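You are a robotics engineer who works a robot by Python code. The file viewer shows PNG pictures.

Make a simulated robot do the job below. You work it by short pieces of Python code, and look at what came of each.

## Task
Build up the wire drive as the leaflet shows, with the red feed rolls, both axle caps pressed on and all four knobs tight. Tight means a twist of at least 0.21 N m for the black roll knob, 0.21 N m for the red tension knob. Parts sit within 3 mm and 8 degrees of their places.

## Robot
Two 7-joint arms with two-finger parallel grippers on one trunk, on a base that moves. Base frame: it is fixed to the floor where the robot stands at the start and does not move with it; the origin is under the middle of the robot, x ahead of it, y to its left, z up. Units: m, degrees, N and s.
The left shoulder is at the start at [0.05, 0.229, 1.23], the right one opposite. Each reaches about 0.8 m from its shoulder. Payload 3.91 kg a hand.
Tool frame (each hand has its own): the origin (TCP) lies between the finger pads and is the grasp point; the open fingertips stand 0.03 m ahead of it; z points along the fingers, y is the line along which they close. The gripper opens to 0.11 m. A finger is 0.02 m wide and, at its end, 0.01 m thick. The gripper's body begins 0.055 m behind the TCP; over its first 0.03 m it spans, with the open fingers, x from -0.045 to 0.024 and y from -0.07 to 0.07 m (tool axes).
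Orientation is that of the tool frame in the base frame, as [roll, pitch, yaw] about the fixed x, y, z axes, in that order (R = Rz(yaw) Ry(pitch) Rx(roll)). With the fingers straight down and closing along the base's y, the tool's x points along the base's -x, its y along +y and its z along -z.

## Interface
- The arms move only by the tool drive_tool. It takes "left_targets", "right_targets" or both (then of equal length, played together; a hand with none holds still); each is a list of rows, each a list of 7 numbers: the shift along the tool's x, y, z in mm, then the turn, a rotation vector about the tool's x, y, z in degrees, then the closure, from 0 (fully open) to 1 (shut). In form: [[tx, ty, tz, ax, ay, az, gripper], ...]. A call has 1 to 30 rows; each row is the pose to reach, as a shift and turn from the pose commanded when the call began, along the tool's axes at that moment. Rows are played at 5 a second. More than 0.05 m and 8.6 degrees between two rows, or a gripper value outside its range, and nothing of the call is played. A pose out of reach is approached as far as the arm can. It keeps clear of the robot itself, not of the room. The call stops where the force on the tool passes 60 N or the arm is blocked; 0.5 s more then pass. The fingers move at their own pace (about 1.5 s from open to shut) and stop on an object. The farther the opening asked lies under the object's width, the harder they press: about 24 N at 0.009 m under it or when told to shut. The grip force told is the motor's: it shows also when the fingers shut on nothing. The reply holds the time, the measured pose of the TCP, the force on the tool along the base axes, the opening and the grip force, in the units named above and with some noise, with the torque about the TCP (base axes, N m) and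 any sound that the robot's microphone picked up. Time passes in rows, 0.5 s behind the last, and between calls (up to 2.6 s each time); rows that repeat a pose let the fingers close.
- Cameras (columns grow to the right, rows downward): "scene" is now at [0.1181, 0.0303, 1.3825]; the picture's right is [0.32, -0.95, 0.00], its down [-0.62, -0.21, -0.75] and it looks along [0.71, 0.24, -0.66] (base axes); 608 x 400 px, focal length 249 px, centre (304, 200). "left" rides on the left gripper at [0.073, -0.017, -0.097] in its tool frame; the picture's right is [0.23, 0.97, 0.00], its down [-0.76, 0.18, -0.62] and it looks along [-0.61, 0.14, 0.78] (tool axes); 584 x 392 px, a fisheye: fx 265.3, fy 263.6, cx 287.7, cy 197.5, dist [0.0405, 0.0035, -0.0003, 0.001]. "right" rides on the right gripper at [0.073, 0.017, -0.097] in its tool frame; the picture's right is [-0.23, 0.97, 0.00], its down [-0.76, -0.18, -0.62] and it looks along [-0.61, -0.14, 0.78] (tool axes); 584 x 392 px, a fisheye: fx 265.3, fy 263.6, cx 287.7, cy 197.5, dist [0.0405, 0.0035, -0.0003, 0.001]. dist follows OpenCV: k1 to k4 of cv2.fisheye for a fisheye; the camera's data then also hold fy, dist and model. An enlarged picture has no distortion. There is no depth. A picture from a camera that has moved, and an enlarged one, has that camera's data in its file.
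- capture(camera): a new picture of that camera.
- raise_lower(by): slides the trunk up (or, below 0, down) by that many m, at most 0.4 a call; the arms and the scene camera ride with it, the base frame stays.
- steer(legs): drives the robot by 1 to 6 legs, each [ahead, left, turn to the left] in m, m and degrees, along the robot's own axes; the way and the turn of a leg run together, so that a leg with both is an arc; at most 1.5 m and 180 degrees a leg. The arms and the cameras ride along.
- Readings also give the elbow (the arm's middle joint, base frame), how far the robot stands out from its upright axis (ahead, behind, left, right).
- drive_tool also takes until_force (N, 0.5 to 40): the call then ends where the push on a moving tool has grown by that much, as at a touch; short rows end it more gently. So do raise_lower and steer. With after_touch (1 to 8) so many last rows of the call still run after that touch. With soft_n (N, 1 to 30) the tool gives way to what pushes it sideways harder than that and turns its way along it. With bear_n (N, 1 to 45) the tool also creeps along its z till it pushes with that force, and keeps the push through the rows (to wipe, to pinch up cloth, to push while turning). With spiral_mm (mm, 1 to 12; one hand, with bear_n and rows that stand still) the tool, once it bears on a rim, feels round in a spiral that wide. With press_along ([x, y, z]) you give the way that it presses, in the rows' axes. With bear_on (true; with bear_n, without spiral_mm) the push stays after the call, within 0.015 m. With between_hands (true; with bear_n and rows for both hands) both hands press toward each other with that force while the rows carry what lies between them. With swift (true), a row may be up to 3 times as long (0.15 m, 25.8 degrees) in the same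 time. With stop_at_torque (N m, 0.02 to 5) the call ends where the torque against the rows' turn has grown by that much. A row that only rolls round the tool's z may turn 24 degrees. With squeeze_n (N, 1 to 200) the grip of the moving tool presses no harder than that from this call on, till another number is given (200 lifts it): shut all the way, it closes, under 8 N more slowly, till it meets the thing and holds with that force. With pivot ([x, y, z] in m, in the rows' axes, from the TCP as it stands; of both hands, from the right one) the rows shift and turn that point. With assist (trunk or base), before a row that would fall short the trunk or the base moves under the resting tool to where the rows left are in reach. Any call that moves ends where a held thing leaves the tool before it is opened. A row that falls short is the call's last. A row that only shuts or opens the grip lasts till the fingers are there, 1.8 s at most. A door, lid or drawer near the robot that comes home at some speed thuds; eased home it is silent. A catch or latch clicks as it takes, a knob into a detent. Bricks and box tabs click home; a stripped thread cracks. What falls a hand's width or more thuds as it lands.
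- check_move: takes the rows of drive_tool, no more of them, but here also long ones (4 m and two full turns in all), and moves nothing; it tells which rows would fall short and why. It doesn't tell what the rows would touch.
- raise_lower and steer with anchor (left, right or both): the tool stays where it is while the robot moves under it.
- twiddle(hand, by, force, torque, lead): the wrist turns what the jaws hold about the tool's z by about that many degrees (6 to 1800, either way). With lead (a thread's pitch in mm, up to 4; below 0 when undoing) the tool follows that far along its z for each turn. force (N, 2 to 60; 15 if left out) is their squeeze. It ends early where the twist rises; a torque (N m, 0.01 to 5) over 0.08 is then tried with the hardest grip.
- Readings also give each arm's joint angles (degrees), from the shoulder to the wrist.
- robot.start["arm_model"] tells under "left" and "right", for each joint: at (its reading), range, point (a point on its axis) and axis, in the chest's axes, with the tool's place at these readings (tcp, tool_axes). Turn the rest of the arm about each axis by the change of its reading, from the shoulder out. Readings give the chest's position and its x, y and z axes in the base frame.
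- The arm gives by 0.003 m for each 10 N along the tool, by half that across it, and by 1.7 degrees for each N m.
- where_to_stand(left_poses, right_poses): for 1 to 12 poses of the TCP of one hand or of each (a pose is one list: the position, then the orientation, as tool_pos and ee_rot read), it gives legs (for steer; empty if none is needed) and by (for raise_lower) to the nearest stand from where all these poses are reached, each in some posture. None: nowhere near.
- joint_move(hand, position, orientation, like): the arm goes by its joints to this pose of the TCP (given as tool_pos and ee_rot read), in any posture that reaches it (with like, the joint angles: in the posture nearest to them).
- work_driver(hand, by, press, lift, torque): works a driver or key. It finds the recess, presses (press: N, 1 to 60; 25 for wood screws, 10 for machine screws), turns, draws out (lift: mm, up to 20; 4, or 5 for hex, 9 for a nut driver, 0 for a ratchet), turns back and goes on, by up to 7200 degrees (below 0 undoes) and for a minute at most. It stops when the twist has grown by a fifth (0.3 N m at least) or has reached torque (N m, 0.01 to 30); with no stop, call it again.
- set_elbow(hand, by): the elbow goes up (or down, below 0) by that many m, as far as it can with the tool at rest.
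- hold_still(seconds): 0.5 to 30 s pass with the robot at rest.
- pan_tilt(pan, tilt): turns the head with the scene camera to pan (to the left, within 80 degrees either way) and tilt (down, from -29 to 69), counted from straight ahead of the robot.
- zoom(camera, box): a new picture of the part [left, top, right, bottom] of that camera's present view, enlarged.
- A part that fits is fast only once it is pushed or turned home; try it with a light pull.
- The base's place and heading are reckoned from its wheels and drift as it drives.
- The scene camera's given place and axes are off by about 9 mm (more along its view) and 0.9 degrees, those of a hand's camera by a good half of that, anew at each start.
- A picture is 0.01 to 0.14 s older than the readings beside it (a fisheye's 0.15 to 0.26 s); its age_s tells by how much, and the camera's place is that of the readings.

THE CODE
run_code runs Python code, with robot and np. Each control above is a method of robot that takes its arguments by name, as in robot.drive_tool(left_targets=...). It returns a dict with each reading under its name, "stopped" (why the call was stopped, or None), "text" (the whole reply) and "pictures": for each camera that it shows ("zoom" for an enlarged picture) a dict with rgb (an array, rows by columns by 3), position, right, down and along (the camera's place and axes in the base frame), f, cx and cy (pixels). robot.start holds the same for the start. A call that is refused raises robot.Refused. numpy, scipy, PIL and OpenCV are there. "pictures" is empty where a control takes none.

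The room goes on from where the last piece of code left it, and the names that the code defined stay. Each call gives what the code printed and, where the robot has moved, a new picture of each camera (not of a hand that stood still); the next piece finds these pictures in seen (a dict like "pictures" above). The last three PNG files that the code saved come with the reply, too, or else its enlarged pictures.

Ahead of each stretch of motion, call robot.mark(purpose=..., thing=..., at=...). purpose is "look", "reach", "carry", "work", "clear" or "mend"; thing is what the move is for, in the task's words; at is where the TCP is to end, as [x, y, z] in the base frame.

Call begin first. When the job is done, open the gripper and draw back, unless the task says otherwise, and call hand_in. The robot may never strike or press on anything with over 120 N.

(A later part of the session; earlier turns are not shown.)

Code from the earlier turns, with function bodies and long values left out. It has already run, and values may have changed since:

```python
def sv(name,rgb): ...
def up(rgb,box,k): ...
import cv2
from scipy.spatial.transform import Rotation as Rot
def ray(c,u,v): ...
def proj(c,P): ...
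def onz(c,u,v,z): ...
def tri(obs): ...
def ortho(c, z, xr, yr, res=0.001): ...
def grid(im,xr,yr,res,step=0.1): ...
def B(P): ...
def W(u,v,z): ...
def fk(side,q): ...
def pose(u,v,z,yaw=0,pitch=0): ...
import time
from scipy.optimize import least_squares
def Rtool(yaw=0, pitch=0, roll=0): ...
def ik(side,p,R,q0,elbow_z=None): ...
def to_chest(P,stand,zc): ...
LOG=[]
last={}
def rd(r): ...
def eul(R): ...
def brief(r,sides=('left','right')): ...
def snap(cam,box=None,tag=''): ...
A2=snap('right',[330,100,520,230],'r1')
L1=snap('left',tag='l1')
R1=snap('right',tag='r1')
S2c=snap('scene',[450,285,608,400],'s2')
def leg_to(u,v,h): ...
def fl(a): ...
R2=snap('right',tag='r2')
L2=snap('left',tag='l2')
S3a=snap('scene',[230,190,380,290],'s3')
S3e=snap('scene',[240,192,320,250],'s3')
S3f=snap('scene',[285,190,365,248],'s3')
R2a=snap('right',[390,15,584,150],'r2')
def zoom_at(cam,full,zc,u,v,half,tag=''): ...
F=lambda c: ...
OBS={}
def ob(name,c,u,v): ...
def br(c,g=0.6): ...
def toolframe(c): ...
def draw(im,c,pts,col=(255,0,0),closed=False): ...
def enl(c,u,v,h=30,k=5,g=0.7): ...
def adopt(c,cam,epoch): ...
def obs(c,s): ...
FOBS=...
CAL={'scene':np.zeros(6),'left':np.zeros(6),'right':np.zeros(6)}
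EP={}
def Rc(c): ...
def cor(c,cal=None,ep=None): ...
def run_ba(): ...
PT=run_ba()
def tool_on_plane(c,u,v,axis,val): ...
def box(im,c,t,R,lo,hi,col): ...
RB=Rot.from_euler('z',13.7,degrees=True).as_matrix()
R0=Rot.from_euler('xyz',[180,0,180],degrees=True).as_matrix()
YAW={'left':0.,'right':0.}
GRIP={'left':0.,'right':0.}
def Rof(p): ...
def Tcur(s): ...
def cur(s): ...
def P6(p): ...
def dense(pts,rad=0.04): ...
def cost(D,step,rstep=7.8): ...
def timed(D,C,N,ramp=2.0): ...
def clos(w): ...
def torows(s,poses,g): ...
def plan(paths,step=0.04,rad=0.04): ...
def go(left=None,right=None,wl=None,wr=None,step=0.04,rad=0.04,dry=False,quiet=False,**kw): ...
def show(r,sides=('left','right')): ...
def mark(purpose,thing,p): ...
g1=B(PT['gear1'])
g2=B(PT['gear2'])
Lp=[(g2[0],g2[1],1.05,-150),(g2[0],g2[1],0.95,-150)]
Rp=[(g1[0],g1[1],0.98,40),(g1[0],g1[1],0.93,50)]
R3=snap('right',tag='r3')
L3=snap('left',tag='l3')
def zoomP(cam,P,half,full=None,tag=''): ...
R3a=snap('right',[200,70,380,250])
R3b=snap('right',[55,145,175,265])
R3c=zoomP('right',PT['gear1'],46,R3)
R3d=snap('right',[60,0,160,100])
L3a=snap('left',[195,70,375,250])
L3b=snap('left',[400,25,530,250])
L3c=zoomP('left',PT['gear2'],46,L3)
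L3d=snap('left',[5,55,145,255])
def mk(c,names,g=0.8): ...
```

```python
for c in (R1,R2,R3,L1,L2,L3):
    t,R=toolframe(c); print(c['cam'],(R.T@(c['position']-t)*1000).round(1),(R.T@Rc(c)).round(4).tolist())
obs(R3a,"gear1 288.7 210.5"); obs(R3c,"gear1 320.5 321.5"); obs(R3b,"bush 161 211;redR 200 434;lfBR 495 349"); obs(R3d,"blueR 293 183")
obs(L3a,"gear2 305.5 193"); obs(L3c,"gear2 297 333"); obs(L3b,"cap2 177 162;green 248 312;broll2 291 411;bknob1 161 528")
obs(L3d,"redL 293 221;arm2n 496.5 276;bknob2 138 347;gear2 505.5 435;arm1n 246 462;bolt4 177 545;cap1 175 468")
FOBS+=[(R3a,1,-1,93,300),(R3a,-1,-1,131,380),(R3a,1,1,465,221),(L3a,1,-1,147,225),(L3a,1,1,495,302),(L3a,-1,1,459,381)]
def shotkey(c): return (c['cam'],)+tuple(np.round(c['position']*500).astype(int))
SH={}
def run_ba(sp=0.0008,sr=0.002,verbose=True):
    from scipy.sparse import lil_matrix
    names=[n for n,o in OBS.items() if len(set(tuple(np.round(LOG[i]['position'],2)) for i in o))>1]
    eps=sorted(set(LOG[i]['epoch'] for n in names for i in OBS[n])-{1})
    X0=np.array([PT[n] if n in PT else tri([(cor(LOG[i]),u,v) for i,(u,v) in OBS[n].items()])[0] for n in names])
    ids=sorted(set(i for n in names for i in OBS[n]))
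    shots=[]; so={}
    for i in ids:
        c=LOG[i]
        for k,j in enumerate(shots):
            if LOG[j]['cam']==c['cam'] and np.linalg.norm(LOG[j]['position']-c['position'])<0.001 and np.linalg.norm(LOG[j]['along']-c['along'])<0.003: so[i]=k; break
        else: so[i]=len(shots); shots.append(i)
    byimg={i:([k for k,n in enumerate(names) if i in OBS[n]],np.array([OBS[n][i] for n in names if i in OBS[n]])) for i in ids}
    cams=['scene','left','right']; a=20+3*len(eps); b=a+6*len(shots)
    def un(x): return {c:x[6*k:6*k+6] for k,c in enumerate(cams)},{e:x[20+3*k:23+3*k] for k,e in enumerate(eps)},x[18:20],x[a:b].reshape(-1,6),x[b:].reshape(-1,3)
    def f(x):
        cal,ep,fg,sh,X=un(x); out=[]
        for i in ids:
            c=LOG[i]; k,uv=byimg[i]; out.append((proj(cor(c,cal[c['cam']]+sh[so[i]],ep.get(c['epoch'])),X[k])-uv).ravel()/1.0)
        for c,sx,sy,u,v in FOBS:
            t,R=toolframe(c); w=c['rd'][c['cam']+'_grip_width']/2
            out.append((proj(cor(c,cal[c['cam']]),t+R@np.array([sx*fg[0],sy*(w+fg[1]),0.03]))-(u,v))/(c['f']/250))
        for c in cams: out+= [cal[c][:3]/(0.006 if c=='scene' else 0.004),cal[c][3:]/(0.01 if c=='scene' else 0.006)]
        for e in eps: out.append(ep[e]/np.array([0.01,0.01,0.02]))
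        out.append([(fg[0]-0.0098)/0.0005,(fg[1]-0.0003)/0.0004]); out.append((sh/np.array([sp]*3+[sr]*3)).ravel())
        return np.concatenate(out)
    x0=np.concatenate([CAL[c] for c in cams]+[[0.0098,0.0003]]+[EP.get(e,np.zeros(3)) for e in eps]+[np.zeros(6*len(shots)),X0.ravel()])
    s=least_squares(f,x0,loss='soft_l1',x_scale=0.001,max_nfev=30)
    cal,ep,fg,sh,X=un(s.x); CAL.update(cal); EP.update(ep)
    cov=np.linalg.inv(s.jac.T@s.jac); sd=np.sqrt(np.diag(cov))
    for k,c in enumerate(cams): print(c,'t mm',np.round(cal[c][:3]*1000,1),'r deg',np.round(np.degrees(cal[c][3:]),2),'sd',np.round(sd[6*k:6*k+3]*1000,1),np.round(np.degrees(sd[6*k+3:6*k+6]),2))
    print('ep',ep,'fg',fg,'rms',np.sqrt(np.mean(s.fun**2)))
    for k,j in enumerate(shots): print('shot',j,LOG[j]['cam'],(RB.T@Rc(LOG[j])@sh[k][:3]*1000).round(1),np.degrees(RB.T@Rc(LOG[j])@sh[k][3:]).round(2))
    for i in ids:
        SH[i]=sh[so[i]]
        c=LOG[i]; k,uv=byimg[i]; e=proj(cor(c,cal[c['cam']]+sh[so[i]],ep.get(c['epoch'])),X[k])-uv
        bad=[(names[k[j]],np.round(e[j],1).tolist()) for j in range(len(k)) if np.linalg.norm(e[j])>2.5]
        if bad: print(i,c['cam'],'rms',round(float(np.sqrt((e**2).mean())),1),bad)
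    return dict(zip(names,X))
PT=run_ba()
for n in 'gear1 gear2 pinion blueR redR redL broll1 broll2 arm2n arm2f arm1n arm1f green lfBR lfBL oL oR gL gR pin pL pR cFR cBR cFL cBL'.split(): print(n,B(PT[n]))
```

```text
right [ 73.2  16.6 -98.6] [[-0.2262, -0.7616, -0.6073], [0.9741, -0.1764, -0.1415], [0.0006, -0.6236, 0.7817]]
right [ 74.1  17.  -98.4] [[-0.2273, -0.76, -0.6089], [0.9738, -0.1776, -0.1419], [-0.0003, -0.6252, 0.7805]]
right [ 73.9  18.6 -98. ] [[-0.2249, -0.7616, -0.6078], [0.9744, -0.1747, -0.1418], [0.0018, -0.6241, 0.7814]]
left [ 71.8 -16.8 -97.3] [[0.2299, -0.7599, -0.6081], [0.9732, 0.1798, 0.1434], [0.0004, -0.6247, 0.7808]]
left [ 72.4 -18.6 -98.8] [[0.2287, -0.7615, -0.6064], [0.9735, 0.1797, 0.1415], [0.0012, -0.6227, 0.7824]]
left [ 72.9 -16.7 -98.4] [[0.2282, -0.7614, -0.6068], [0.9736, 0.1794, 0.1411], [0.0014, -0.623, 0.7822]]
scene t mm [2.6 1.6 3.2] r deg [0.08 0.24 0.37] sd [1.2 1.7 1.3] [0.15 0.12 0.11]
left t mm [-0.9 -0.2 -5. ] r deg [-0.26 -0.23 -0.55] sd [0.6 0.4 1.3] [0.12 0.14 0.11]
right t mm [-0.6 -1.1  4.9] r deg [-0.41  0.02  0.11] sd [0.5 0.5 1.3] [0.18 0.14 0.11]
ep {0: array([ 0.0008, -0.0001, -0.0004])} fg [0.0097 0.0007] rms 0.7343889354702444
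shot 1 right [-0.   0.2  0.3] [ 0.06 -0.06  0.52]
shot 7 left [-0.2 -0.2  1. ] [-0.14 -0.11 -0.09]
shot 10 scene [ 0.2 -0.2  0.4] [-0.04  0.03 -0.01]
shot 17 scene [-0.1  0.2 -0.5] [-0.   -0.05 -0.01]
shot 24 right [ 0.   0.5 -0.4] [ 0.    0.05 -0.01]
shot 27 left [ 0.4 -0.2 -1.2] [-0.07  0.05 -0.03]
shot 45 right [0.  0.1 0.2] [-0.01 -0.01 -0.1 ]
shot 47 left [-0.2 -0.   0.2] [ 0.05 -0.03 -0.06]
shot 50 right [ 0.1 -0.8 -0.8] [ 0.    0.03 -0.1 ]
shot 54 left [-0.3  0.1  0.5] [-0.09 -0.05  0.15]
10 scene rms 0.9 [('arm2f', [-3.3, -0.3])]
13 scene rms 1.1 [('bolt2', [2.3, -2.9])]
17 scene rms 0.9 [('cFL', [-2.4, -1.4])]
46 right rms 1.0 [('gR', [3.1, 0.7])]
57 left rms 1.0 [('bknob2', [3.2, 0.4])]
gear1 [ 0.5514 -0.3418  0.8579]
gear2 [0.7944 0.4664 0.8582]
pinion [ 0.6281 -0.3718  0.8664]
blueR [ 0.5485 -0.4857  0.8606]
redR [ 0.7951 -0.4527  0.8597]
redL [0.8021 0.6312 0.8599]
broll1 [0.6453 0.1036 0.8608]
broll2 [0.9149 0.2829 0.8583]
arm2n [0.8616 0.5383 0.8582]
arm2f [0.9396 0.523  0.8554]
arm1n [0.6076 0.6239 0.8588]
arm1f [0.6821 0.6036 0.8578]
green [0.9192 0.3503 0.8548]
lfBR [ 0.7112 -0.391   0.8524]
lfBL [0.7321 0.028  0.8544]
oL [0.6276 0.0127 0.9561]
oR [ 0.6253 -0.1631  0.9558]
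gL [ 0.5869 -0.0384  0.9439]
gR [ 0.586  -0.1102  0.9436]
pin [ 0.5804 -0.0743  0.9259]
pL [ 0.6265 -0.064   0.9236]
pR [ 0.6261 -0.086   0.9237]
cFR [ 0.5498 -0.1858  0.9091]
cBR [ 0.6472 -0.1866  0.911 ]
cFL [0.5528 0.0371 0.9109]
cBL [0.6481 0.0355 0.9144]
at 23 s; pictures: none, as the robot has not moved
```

```python
from scipy import ndimage as ndi
def bench_cam(c):
    # corrected camera, in the bench frame
    c=cor(c); d=dict(c)
    for k in ('position','right','down','along'): d[k]=RB.T@c[k]
    return d
def samp(img,uv):
    uv=uv.reshape(-1,2); 
    if img.ndim==2: return ndi.map_coordinates(img,[uv[:,1],uv[:,0]],order=1,mode='nearest')
    return np.stack([ndi.map_coordinates(img[...,k],[uv[:,1],uv[:,0]],order=1,mode='nearest') for k in range(3)],-1)
def smooth(c,s=0.8):
    if '_sm' not in c: c['_sm']=ndi.gaussian_filter(c['rgb'].astype(np.float32),(s,s,0))
    return c['_sm']
def rect(c,ctr,half=0.03,n=480,g=0.8):
    # top view about ctr (bench frame): up = +u, right = -v
    a=(np.arange(n)-(n-1)/2)/(n/2)*half; U,V=np.meshgrid(ctr[0]-a,ctr[1]-a,indexing='ij')
    uv=proj(c,np.stack([U.ravel(),V.ravel(),np.full(U.size,ctr[2])],1)).reshape(n,n,2).astype(np.float32)
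    return cv2.remap(br(c,g),uv[...,0],uv[...,1],cv2.INTER_CUBIC)
def fit_circle(c,ctr,r,rng=0.0015,angs=None,sign=0,fixr=False,it=4,chan=None,minmag=0.0):
    """horizontal circle at height ctr[2]; sign=+1: brighter outside, -1: brighter inside"""
    img=smooth(c); ctr=np.array(ctr,float); angs=np.radians(np.arange(0,360,4) if angs is None else np.asarray(angs))
    e=np.stack([np.cos(angs),np.sin(angs),0*angs],1)
    for k in range(it):
        t=np.linspace(-rng,rng,61); P=ctr+e[:,None,:]*(r+t)[None,:,None]
        I=samp(img,proj(c,P.reshape(-1,3))).reshape(len(angs),len(t),3); G=np.gradient(I,axis=1)/(t[1]-t[0])/1000
        G=np.linalg.norm(G,axis=2) if sign==0 else sign*(G@np.array(chan if chan is not None else [.58,.58,.58]))
        j=np.clip(G.argmax(1),1,59); ii=np.arange(len(j)); a,b,cc=G[ii,j-1],G[ii,j],G[ii,j+1]
        rr=r+t[j]+np.clip(0.5*(a-cc)/np.minimum(a-2*b+cc,-1e-9),-1,1)*(t[1]-t[0]); w=np.clip(b/np.percentile(b,60),0,1)*(b>minmag)
        Q=ctr[:2]+e[:,:2]*rr[:,None]
        s=least_squares(lambda x:w*(np.linalg.norm(Q-x[:2],axis=1)-(r if fixr else x[2]))*1e4,[ctr[0],ctr[1],r],loss='cauchy',x_scale=1e-3)
        ctr[:2]=s.x[:2]; r=r if fixr else s.x[2]; rng=max(rng*0.6,0.0005)
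    return ctr,r,float(np.median(np.abs(s.fun))/10)
def teeth(c,ctr,r,N=None,angs=None):
    a=np.radians(np.arange(0,360,0.5) if angs is None else np.asarray(angs)); P=np.array(ctr)+r*np.stack([np.cos(a),np.sin(a),0*a],1)
    I=samp(smooth(c),proj(c,P)).mean(1); I=I-I.mean()
    if N is None: N=max(range(10,45),key=lambda n:abs((I*np.exp(1j*n*a)).sum()))
    return N,np.degrees(np.angle((I*np.exp(1j*N*a)).sum()))/N
ims=[]
for c,n in ((R3c,'gear1'),(L3c,'gear2')):
    cb=bench_cam(c); ctr,r,e=fit_circle(cb,B(PT[n]),0.0053,sign=1); print(n,ctr,r,e,teeth(cb,ctr,0.0225))
    a=np.radians(np.arange(0,360,0.5)); 
    for rr in (0.0205,0.021,0.0215,0.023,0.0235,0.024,0.0245): print(rr,(samp(smooth(c),proj(cb,ctr+rr*np.stack([np.cos(a),np.sin(a),0*a],1))).mean(1)>130).mean().round(2),end='; ')
    print()
    ims.append(rect(cb,ctr,0.03,600))
    # bottom rim of the bore
    az=np.degrees(np.arctan2(*(ctr-cb['position'])[1::-1]))
    for th in (0.008,0.009,0.010,0.012):
        c2,r2,e2=fit_circle(cb,ctr-[0,0,th],r,angs=az+np.arange(-40,41,4),sign=1,fixr=True); print('  th',th,((c2-ctr)*1000).round(2),e2)
sv('a.png',np.hstack(ims))
```

```text
gear1 [ 0.5517 -0.3407  0.8579] 0.005297483726727609 0.009850499026273978 (28, np.float64(1.3097277265704386))
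0.0205 0.71; 0.021 0.45; 0.0215 0.35; 0.023 0.07; 0.0235 0.0; 0.024 0.0; 0.0245 0.0; 
  th 0.008 [-0.73 -0.56 -8.  ] 0.013207914972348212
  th 0.009 [-0.37 -0.28 -9.  ] 0.0186126154924844
  th 0.01 [ -0.02  -0.01 -10.  ] 0.019094493172529488
  th 0.012 [  8.88   6.   -12.  ] 0.09880261698607538
gear2 [0.7944 0.4669 0.8582] 0.005237550111521774 0.01236125226684523 (28, np.float64(-3.9199671909843685))
0.0205 0.68; 0.021 0.56; 0.0215 0.46; 0.023 0.0; 0.0235 0.0; 0.024 0.0; 0.0245 0.0; 
  th 0.008 [ 0.54  0.53 -8.  ] 0.018736472955915216
  th 0.009 [ 0.22  0.26 -9.  ] 0.023526804157424086
  th 0.01 [ -0.09  -0.03 -10.  ] 0.02479106453956147
  th 0.012 [ -0.71  -0.61 -12.  ] 0.027044946758854847
at 23 s; pictures: a.png
```

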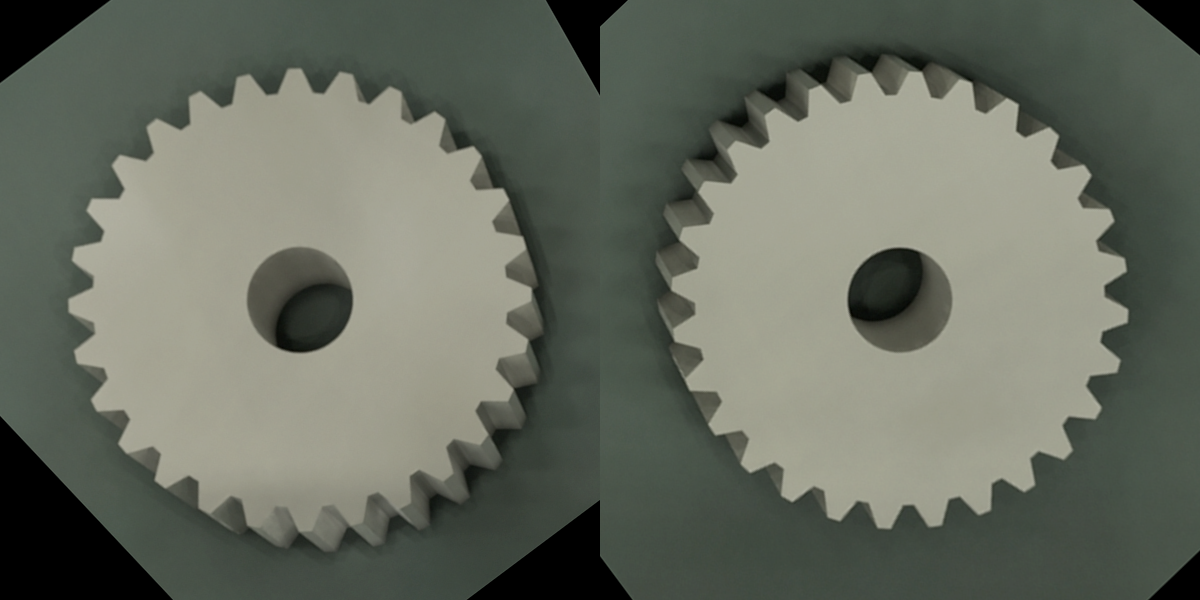

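```python
ZB=0.848
def drive(poses,grips,quiet=False,**kw):
    r=rd(robot.drive_tool(**{s+'_targets':torows(s,poses[s],grips[s]) for s in poses},**kw))
    for s in poses: GRIP[s]=float(np.atleast_1d(grips[s])[-1]); YAW[s]=poses[s][-1][3]; YAW[s]=cur(s)[3]
    if not quiet: show(r,list(poses))
    return r
def grab(paths,step=0.025,g=1.0,rad=0.02,**kw):
    PP=plan(paths,step,rad); PP={s:np.vstack([P,P[-1],P[-1]]) for s,P in PP.items()}
    return drive(PP,{s:[GRIP[s]]*(len(P)-1)+[g] for s,P in PP.items()},**kw)
Lp=[(0.7944,0.4669,ZB+0.0315,-150)]; Rp=[(0.5517,-0.3407,ZB+0.0315,50)]
mark("reach","white gears",Rp[-1])
r=grab({'left':Lp,'right':Rp})
HR=snap('right',[215,100,375,260]); HL=snap('left',[200,100,360,260])
sv('a.png',np.hstack([br(HR,0.8),br(HL,0.8)]))
```

```text
t 25.7 stopped None base [0.1719, 0.0952, -11.8] chest 1.1588
  left [   0.7933    0.4669    0.8801 -149.9998    0.1232    0.1866] F [0.  0.  0.6] T [0.05, 0.01, -0.01] w 0.0411 23.9 q [44, 85, -56, 71, 90, -77, -139] elb [0.5  0.5  1.13]
  right [ 0.551  -0.341   0.879  49.7997  0.27    0.1646] F [-0.0972  0.0237  0.9   ] T [-0.02, 0.03, 0.02] w 0.0421 23.7 q [82, 42, -94, 92, 84, -80, -24] elb [ 0.28 -0.45  1.12]
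  >> left joints allow a turn about the tool's z of: [30.0, -310.0]
  >> right joints allow a turn about the tool's z of: [200.0, -140.0]
at 26 s; pictures: scene, right, left, a.png
```

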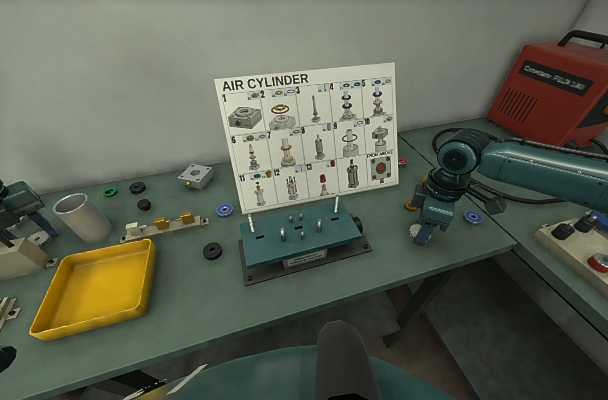

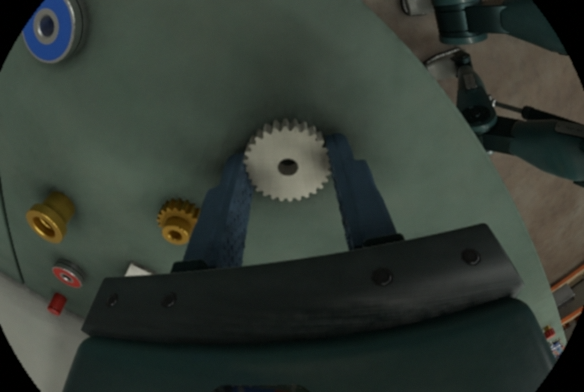

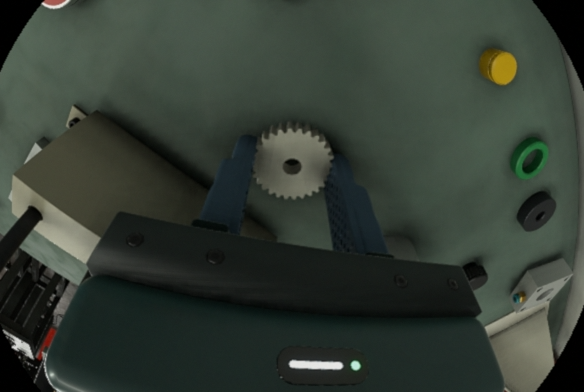

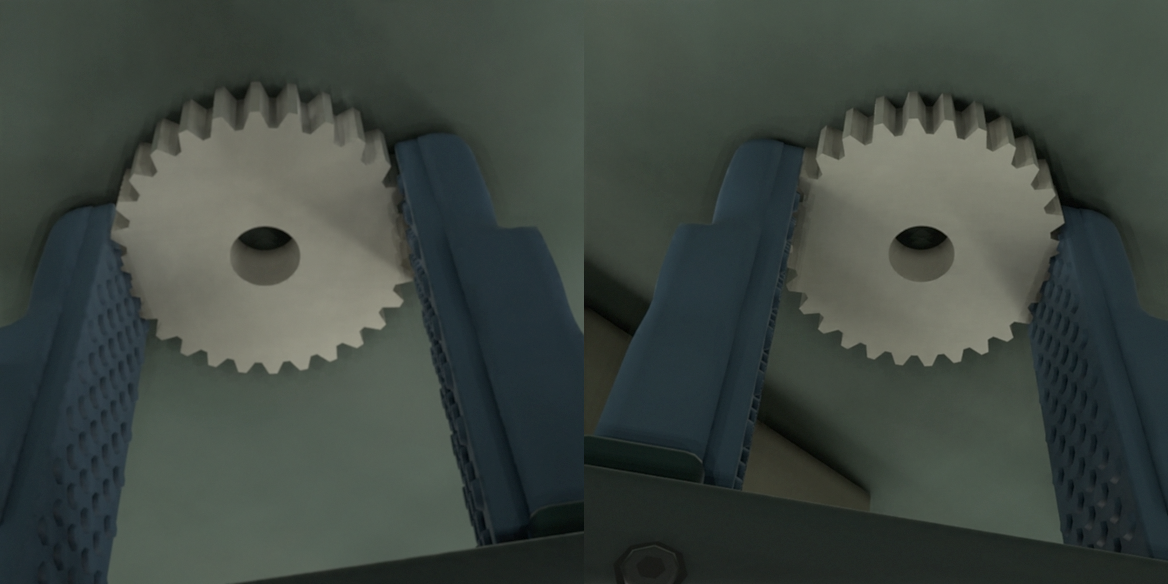

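```python
l=cur('left'); q=cur('right')
Lp=[(l[0],l[1],1.06,-150),(0.59,0.10,1.04,-90)]; Rp=[(q[0],q[1],0.99,55),(0.575,-0.20,1.045,75),(0.586,-0.110,1.04,85)]
if go(left=Lp,right=Rp,rad=0.03,dry=True):
    mark("carry","white gear",Rp[-1])
    r=go(left=Lp,right=Rp,rad=0.03)
```

```text
17 rows: every row is in reach
t 29.5 stopped None base [0.172, 0.0953, -11.8] chest 1.1574
  left [  0.5915   0.0994   1.0397 -89.9      0.0002  -0.1   ] F [-0.0474 -0.1943  0.7   ] T [0.0, 0.0, 0.0] w 0.0411 24.2 q [84, 58, -68, 129, 99, -105, 7] elb [0.61 0.39 1.15]
  right [ 0.5849 -0.1088  1.0415 85.3002 -0.0833  0.2075] F [ 0.507  0.391 -1.2  ] T [0.0, -0.01, 0.02] w 0.0421 24.2 q [97, 11, -86, 91, 98, -96, -31] elb [ 0.39 -0.34  1.2 ]
  >> left joints allow a turn about the tool's z of: [180.0, -160.0]
  >> right joints allow a turn about the tool's z of: [230.0, -140.0]
at 30 s; pictures: scene, right, left
```

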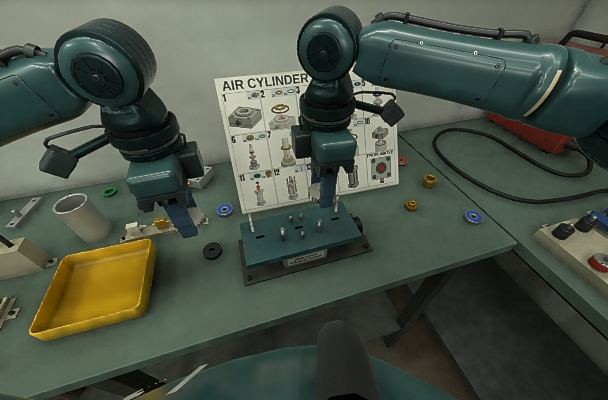

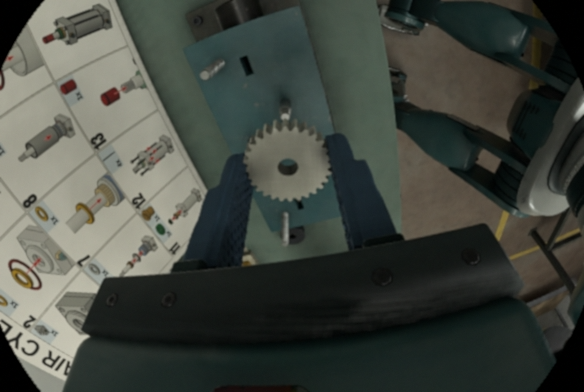

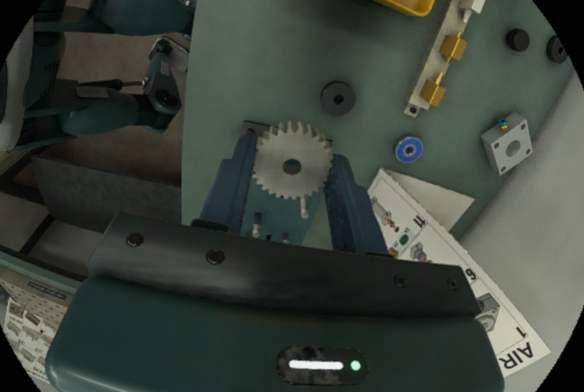

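```python
R4=snap('right',tag='r4'); L4=snap('left',tag='l4')
R4a=snap('right',[180,0,340,160]); R4b=snap('right',[225,100,355,250]); R4c=snap('right',[255,85,315,145]); R4d=snap('right',[10,20,230,280])
L4a=snap('left',[230,110,360,250]); L4b=snap('left',[310,0,584,230])
S4a=snap('scene',[240,192,320,250]); S4b=snap('scene',[285,175,375,248]); S4c=snap('scene',[230,190,380,290])
sv('a.png',np.vstack([np.hstack([mk(R4a,PT),mk(R4b,PT)]),np.hstack([mk(R4c,PT),mk(L4a,PT)])]))
sv('b.png',np.hstack([mk(L4b,PT),mk(R4d,PT)])); sv('c.png',np.hstack([mk(S4a,PT),mk(S4b,PT)]))
```

```text
at 30 s; pictures: a.png, b.png, c.png
```

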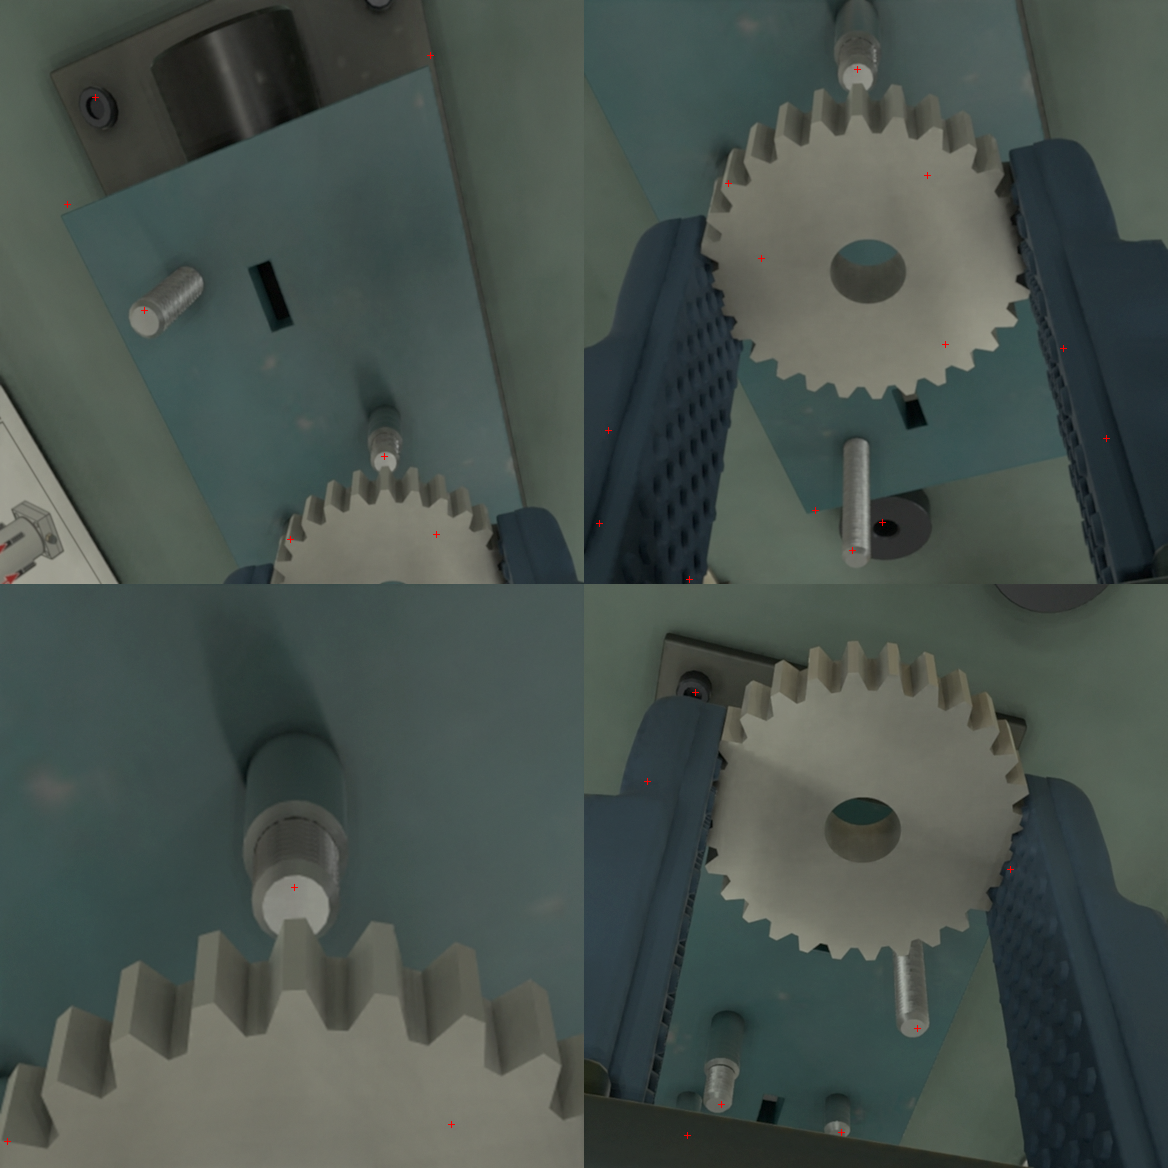

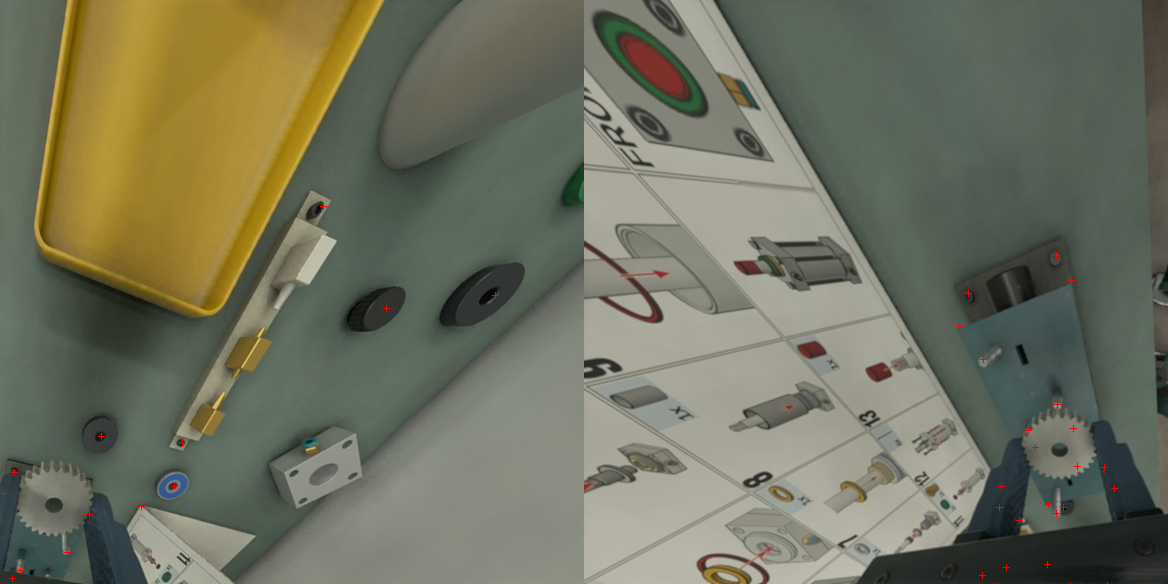

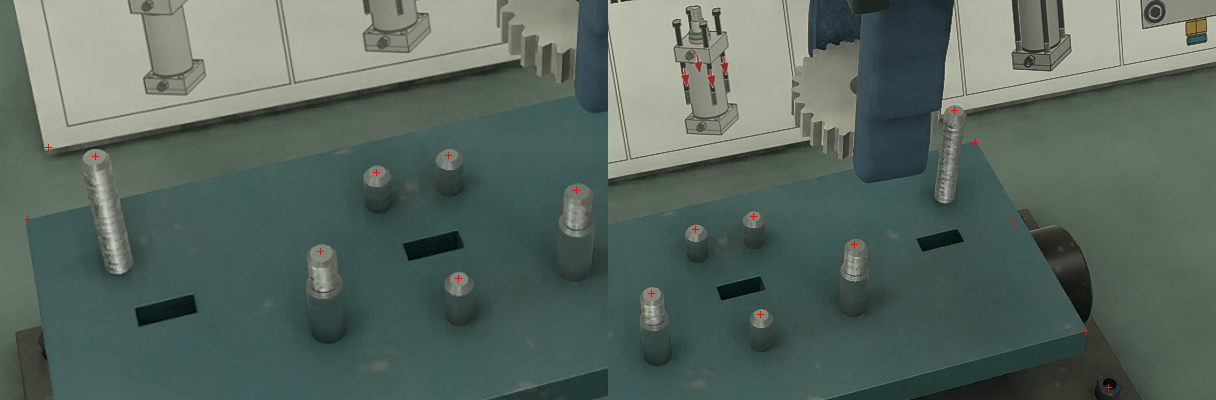

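```python
M=dict(a0=-0.0305,a1=0.0675,p=0.111,asl=0.0258,d=0.076,sl=0.0165,sw=0.0062,ag=0.006,bg=0.036,ap=0.046,bp=0.011,bo=0.088,
       hg=0.0325,hs=0.020,hn=0.0145,hp=0.0125,ho=0.0445,rg=0.005,rt=0.004,rn=0.004,rp=0.004,ro=0.004,tg=0.0029,tn=0.0023,tp=0.0023,to=0.0029)
ASM=np.array([0.5804,-0.0743,0.9113,-0.6])   # u,v,z of the plate top at the pinion axis, yaw
def A2B(P,asm=None):
    asm=ASM if asm is None else asm; a=np.radians(asm[3]); P=np.asarray(P,float); R=np.array([[np.cos(a),-np.sin(a),0],[np.sin(a),np.cos(a),0],[0,0,1]])
    return P@R.T+asm[:3]
def cam_in(cb,asm):
    R=Rot.from_euler('z',-asm[3],degrees=True).as_matrix(); d=dict(cb); d['position']=R@(cb['position']-asm[:3])
    for k in ('right','down','along'): d[k]=R@cb[k]
    return d
def studs(m): return dict(gL=(m['ag'],m['bg']),gR=(m['ag'],-m['bg']),pin=(0,0),pL=(m['ap'],m['bp']),pR=(m['ap'],-m['bp']),oL=(m['ap'],m['bo']),oR=(m['ap'],-m['bo']))
def seg(p0,p1,n,trim=0.08):
    p0=np.array(p0,float);p1=np.array(p1,float); t=np.linspace(trim,1-trim,n)[:,None]; return p0+(p1-p0)*t,np.tile((p1-p0)/np.linalg.norm(p1-p0),(n,1))
def circ(c,r,n):
    a=np.arange(n)*2*np.pi/n; return np.array(c)+r*np.stack([np.cos(a),np.sin(a),0*a],1),np.stack([-np.sin(a),np.cos(a),0*a],1)
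def cyl(xy,r,z0,z1,cp,n):
    d=np.array(xy)-cp[:2]; D=np.linalg.norm(d); d=d/D; s=min(r/D,0.99); out=[]
    for sg in (-1,1):
        q=np.array(xy)-d*r*s+sg*np.array([-d[1],d[0]])*r*np.sqrt(1-s*s); out.append(seg((*q,z0),(*q,z1),n))
    return np.vstack([o[0] for o in out]),np.vstack([o[1] for o in out])
def asm_edges(m,cp):
    E=[]
    C=[(m['a0'],-m['p'],0),(m['a1'],-m['p'],0),(m['a1'],m['p'],0),(m['a0'],m['p'],0)]
    for i in range(4): E.append(('plate%d'%i,)+seg(C[i],C[(i+1)%4],20 if i%2==0 else 40,0.03))
    for nm,b in (('sL',m['d']),('sM',0),('sR',-m['d'])):
        C=[(m['asl']+sa*m['sw']/2,b+sb*m['sl']/2,0) for sa,sb in ((-1,-1),(1,-1),(1,1),(-1,1))]
        for i in range(4): E.append((nm,)+seg(C[i],C[(i+1)%4],4 if i%2==0 else 7,0.2))
    for nm,xy in studs(m).items():
        k={'gL':'g','gR':'g','pin':'n','pL':'p','pR':'p','oL':'o','oR':'o'}[nm]; h=m['h'+k]
        E.append((nm+'top',)+circ((*xy,h),m['t'+k],16))
        if k=='g': E.append((nm,)+cyl(xy,m['rt'],m['hs']+0.004,h-0.002,cp,5)); E.append((nm,)+cyl(xy,m['rg'],0.008,m['hs']-0.002,cp,5))
        else: E.append((nm,)+cyl(xy,m['r'+k],0.004,h-0.003,cp,12 if k=='o' else 4))
    return np.vstack([e[1] for e in E]),np.vstack([e[2] for e in E]),np.array([e[0] for e in E for _ in e[1]])
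def occluded(P,cp,occ,pad=0.0008):
    # occ: ('c',x,y,r,z0,z1) or ('b',x,y,yaw,hx,hy,z0,z1), in the frame of P
    bad=np.zeros(len(P),bool)
    for o in occ:
        z0,z1=o[-2:]
        for z in np.linspace(z0,z1,max(3,int((z1-z0)/0.002))):
            t=(z-P[:,2])/(cp[2]-P[:,2]); Q=P[:,:2]+(cp[:2]-P[:,:2])*t[:,None]-np.array(o[1:3]); up=(z>P[:,2]-1e-4)&(t<1)
            if o[0]=='c': bad|=up&(np.linalg.norm(Q,axis=1)<o[3]+pad)
            else:
                a=np.radians(o[3]); bad|=up&(np.abs(Q@[np.cos(a),np.sin(a)])<o[4]+pad)&(np.abs(Q@[-np.sin(a),np.cos(a)])<o[5]+pad)
    return bad
def hand_occ(side,rdg,held=None):
    t=B(rdg[side+'_tool_pos']); R=RB.T@Rot.from_euler('xyz',rdg[side+'_ee_rot'],degrees=True).as_matrix(); yaw=np.degrees(np.arctan2(R[1,0],R[0,0])); w=float(rdg[side+'_grip_width'])/2
    o=[('b',t[0],t[1],yaw,0.027,0.06,t[2]+0.053,t[2]+0.11)]
    for sg in (-1,1):
        q=t+R[:,1]*sg*(w+0.007); o.append(('b',q[0],q[1],yaw,0.0125,0.0095,t[2]-0.032,t[2]+0.055))
    if held: o.append(('c',t[0],t[1],held[0]+0.002,t[2]+held[1],t[2]+held[2]))
    return o
def occ_in(occ,asm):
    R=Rot.from_euler('z',-asm[3],degrees=True).as_matrix()[:2,:2]; out=[]
    for o in occ:
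        xy=R@(np.array(o[1:3])-asm[:2]); o=list(o); o[1:3]=xy; o[-2]-=asm[2]; o[-1]-=asm[2]
        if o[0]=='b': o[3]-=asm[3]
        out.append(tuple(o))
    return out
PLACED=[]  # occluders in the drive's frame
def asm_vis(m,P,nm,ca,occ,placed):
    uv=proj(ca,P); H,Wd=ca['rgb'].shape[:2]
    ok=(uv[:,0]>5)&(uv[:,0]<Wd-5)&(uv[:,1]>5)&(uv[:,1]<H-5)&((P-ca['position'])@ca['along']>0.02)&~occluded(P,ca['position'],list(occ)+list(placed))
    for s,xy in studs(m).items():
        k={'gL':'g','gR':'g','pin':'n','pL':'p','pR':'p','oL':'o','oR':'o'}[s]
        ok&=~(occluded(P,ca['position'],[('c',*xy,m['r'+k],0,m['h'+k])])&~np.char.startswith(nm,s))
    return ok
def measure(c,P,T,rng,sig=None):
    uv=proj(c,P); t=proj(c,P+T*1e-4)-uv; t/=np.linalg.norm(t,axis=1)[:,None]+1e-12; n=np.stack([-t[:,1],t[:,0]],1)
    s=np.arange(-rng-1,rng+1.01,0.5); I=0
    for o in (-1.5,0,1.5): I=I+samp(smooth(c),uv[:,None,:]+n[:,None,:]*s[None,:,None]+o*t[:,None,:]).reshape(len(P),len(s),3)/3
    G=np.linalg.norm(np.gradient(I,axis=1),axis=2)*2
    Gw=np.sqrt(G)*np.exp(-0.5*(s/(sig or rng))**2); pk=(G[:,1:-1]>=G[:,:-2])&(G[:,1:-1]>=G[:,2:]); j=(Gw[:,1:-1]*pk).argmax(1)+1; ii=np.arange(len(P))
    a,b,cc=G[ii,j-1],G[ii,j],G[ii,j+1]; off=s[j]+0.5*np.clip(0.5*(a-cc)/np.minimum(a-2*b+cc,-1e-9),-1,1)
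    return uv+n*off[:,None],n,np.clip((b-0.8)/3,0,1)*pk.any(1)
def moved(ca,x):
    # camera shifted by x[:3] and turned by x[3:] about its own place
    R=Rot.from_rotvec(x[3:]).as_matrix(); d=dict(ca); d['position']=ca['position']+x[:3]
    for k in ('right','down','along'): d[k]=R@ca[k]
    return d
def coarse(cs,Ps,Ts,span=0.004,st=0.0004):
    best=(-1,None); Gs=[]
    for c in cs:
        g=ndi.gaussian_filter(c['rgb'].astype(np.float32),(1.5,1.5,0)); Gs.append((np.gradient(g,axis=1),np.gradient(g,axis=0)))
    Ns=[]
    for c,P,T in zip(cs,Ps,Ts):
        t=proj(c,P+T*1e-4)-proj(c,P); t/=np.linalg.norm(t,axis=1)[:,None]+1e-12; Ns.append(np.stack([-t[:,1],t[:,0]],1))
    for dx in np.arange(-span,span+1e-9,st):
        for dy in np.arange(-span,span+1e-9,st):
            sc=0
            for c,P,n,(gx,gy) in zip(cs,Ps,Ns,Gs):
                uv=np.round(proj(c,P+[dx,dy,0])).astype(int); x=np.clip(uv[:,0],0,gx.shape[1]-1); y=np.clip(uv[:,1],0,gx.shape[0]-1)
                sc+=np.minimum(np.linalg.norm(gx[y,x]*n[:,:1]+gy[y,x]*n[:,1:],axis=1),5).sum()
            if sc>best[0]: best=(sc,(dx,dy))
    return np.array(best[1])
def fit_asm(shots,free=(),span=0.004,rngs=(6,4,3,2),sr=0.003,sp=0.004,placed=None,verbose=True,edges=None):
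    """shots: list of (pictures, occluders in the bench frame). Gives each shot's camera correction in the drive's frame."""
    placed=PLACED if placed is None else placed; edges=edges or asm_edges
    m=dict(M); base=[[cam_in(bench_cam(c),ASM) for c in cs] for cs,_ in shots]; occs=[occ_in(o,ASM) for _,o in shots]; X=np.zeros((len(shots),6))
    for cs,b in zip(shots,base):
        for c,ca in zip(cs[0],b): ca['_sm']=smooth(c)
    for k,b in enumerate(base):
        P,T,nm=edges(m,b[0]['position']); v=[asm_vis(m,P,nm,ca,occs[k],placed) for ca in b]
        if span: X[k,:2]=-coarse(b,[P[i] for i in v],[T[i] for i in v],span,max(0.0004,span/15))
    for rng in rngs:
        D=[]
        for k,b in enumerate(base):
            P,T,nm=edges(m,b[0]['position']+X[k,:3])
            for j,ca in enumerate(b):
                cm=moved(ca,X[k]); v=asm_vis(m,P,nm,cm,occs[k],placed)
                if v.sum(): D.append((k,j,v)+measure(cm,P[v],T[v],rng))
        def f(x):
            mm=dict(m); mm.update(zip(free,x[:len(free)])); Xx=x[len(free):].reshape(-1,6); out=[]
            PP=[edges(mm,b[0]['position']+Xx[k,:3])[0] for k,b in enumerate(base)]
            for k,j,v,q,n,w in D: out.append(((proj(moved(base[k][j],Xx[k]),PP[k][v])-q)*n).sum(1)*w/0.7)
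            return np.concatenate(out+[(Xx/np.array([sp]*3+[sr]*3)).ravel(),[(x[i]-M[n])/0.002 for i,n in enumerate(free)]])
        s=least_squares(f,np.r_[[m[n] for n in free],X.ravel()],loss='soft_l1' if rng>3 else 'cauchy',x_scale=1e-3,max_nfev=15)
        m.update(zip(free,s.x[:len(free)])); X=s.x[len(free):].reshape(-1,6)
    sd=np.sqrt(np.diag(np.linalg.inv(s.jac.T@s.jac)))
    if verbose:
        if free: print({n:(round(m[n]*1000,2),round(sd[i]*1000,2)) for i,n in enumerate(free)})
        for k in range(len(shots)): print('shot',shots[k][0][0]['cam'],(X[k,:3]*1000).round(2),np.degrees(X[k,3:]).round(2),'sd',(sd[len(free)+6*k:][:3]*1000).round(2),'n',sum(int((d[5]>0.3).sum()) for d in D if d[0]==k))
        print('median px',np.median(np.abs(s.fun))*0.7)
    views=[]
    for k,j,v,q,n,w in D:
        cm=moved(base[k][j],X[k]); im=br(cm,0.8).copy(); uv=proj(cm,edges(m,cm['position'])[0][v])
        for p,pp,ww in zip(uv,q,w): cv2.circle(im,tuple(np.round(p*16).astype(int)),16,(255,0,0) if ww>0.3 else (255,255,0),-1,cv2.LINE_AA,4)
        views.append(im)
    return m,X,views
def tile(ims,n=2):
    H=max(i.shape[0] for i in ims);Wd=max(i.shape[1] for i in ims); rows=(len(ims)+n-1)//n; out=np.zeros((rows*H,min(n,len(ims))*Wd,3),np.uint8)
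    for k,i in enumerate(ims): out[k//n*H:k//n*H+i.shape[0],k%n*Wd:k%n*Wd+i.shape[1]]=i
    return out
GH=(0.023,-0.032,-0.021)
shots=[([S3a,S3e,S3f],[]),([R2a],hand_occ('right',R2a['rd'])),([R4a,R4b,R4c],hand_occ('right',R4a['rd'],GH)),([L4a],hand_occ('left',L4a['rd'],GH)),([S2c],[]),([A2],hand_occ('right',A2['rd']))]
t0=time.time()
m,X,views=fit_asm(shots,free=[k for k in M if k not in ('hs',)],rngs=(8,6,4,3,2),sp=0.002); print(time.time()-t0)
sv('a.png',tile(views[:4])); sv('b.png',tile(views[4:8]))
```

```text
{'a0': (np.float64(-29.01), np.float64(0.11)), 'a1': (np.float64(70.78), np.float64(0.2)), 'p': (np.float64(112.03), np.float64(0.28)), 'asl': (np.float64(25.92), np.float64(0.11)), 'd': (np.float64(78.03), np.float64(0.2)), 'sl': (np.float64(16.74), np.float64(0.07)), 'sw': (np.float64(6.62), np.float64(0.05)), 'ag': (np.float64(6.06), np.float64(0.08)), 'bg': (np.float64(35.99), np.float64(0.09)), 'ap': (np.float64(46.04), np.float64(0.14)), 'bp': (np.float64(11.01), np.float64(0.04)), 'bo': (np.float64(87.96), np.float64(0.22)), 'hg': (np.float64(33.66), np.float64(0.11)), 'hn': (np.float64(16.23), np.float64(0.12)), 'hp': (np.float64(12.08), np.float64(0.09)), 'ho': (np.float64(46.22), np.float64(0.13)), 'rg': (np.float64(4.89), np.float64(0.03)), 'rt': (np.float64(3.92), np.float64(0.02)), 'rn': (np.float64(3.9), np.float64(0.05)), 'rp': (np.float64(3.98), np.float64(0.04)), 'ro': (np.float64(3.83), np.float64(0.03)), 'tg': (np.float64(2.98), np.float64(0.02)), 'tn': (np.float64(2.46), np.float64(0.03)), 'tp': (np.float64(3.97), np.float64(0.03)), 'to': (np.float64(2.97), np.float64(0.03))}
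shot scene [-0.94 -1.79  0.38] [ 0.04 -0.17  0.33] sd [0.79 0.37 1.01] n 930
shot right [ 1.39  1.18 -0.35] [ 0.   -0.09  0.36] sd [0.49 0.67 0.72] n 386
shot right [ 0.76 -0.79  0.73] [-0.23  0.33 -0.11] sd [0.3  0.31 0.57] n 284
shot left [0.37 0.86 1.14] [-0.05 -0.08  0.08] sd [0.52 0.94 1.13] n 40
shot scene [ 1.33 -3.66 -0.92] [ 0.2  -0.03  0.19] sd [1.33 1.15 1.35] n 318
shot right [ 0.06 -1.53 -0.32] [ 0.06 -0.38  0.88] sd [1.2  0.97 1.18] n 112
median px 0.16227680890459098
21.32465624809265
at 30 s; pictures: a.png, b.png
```

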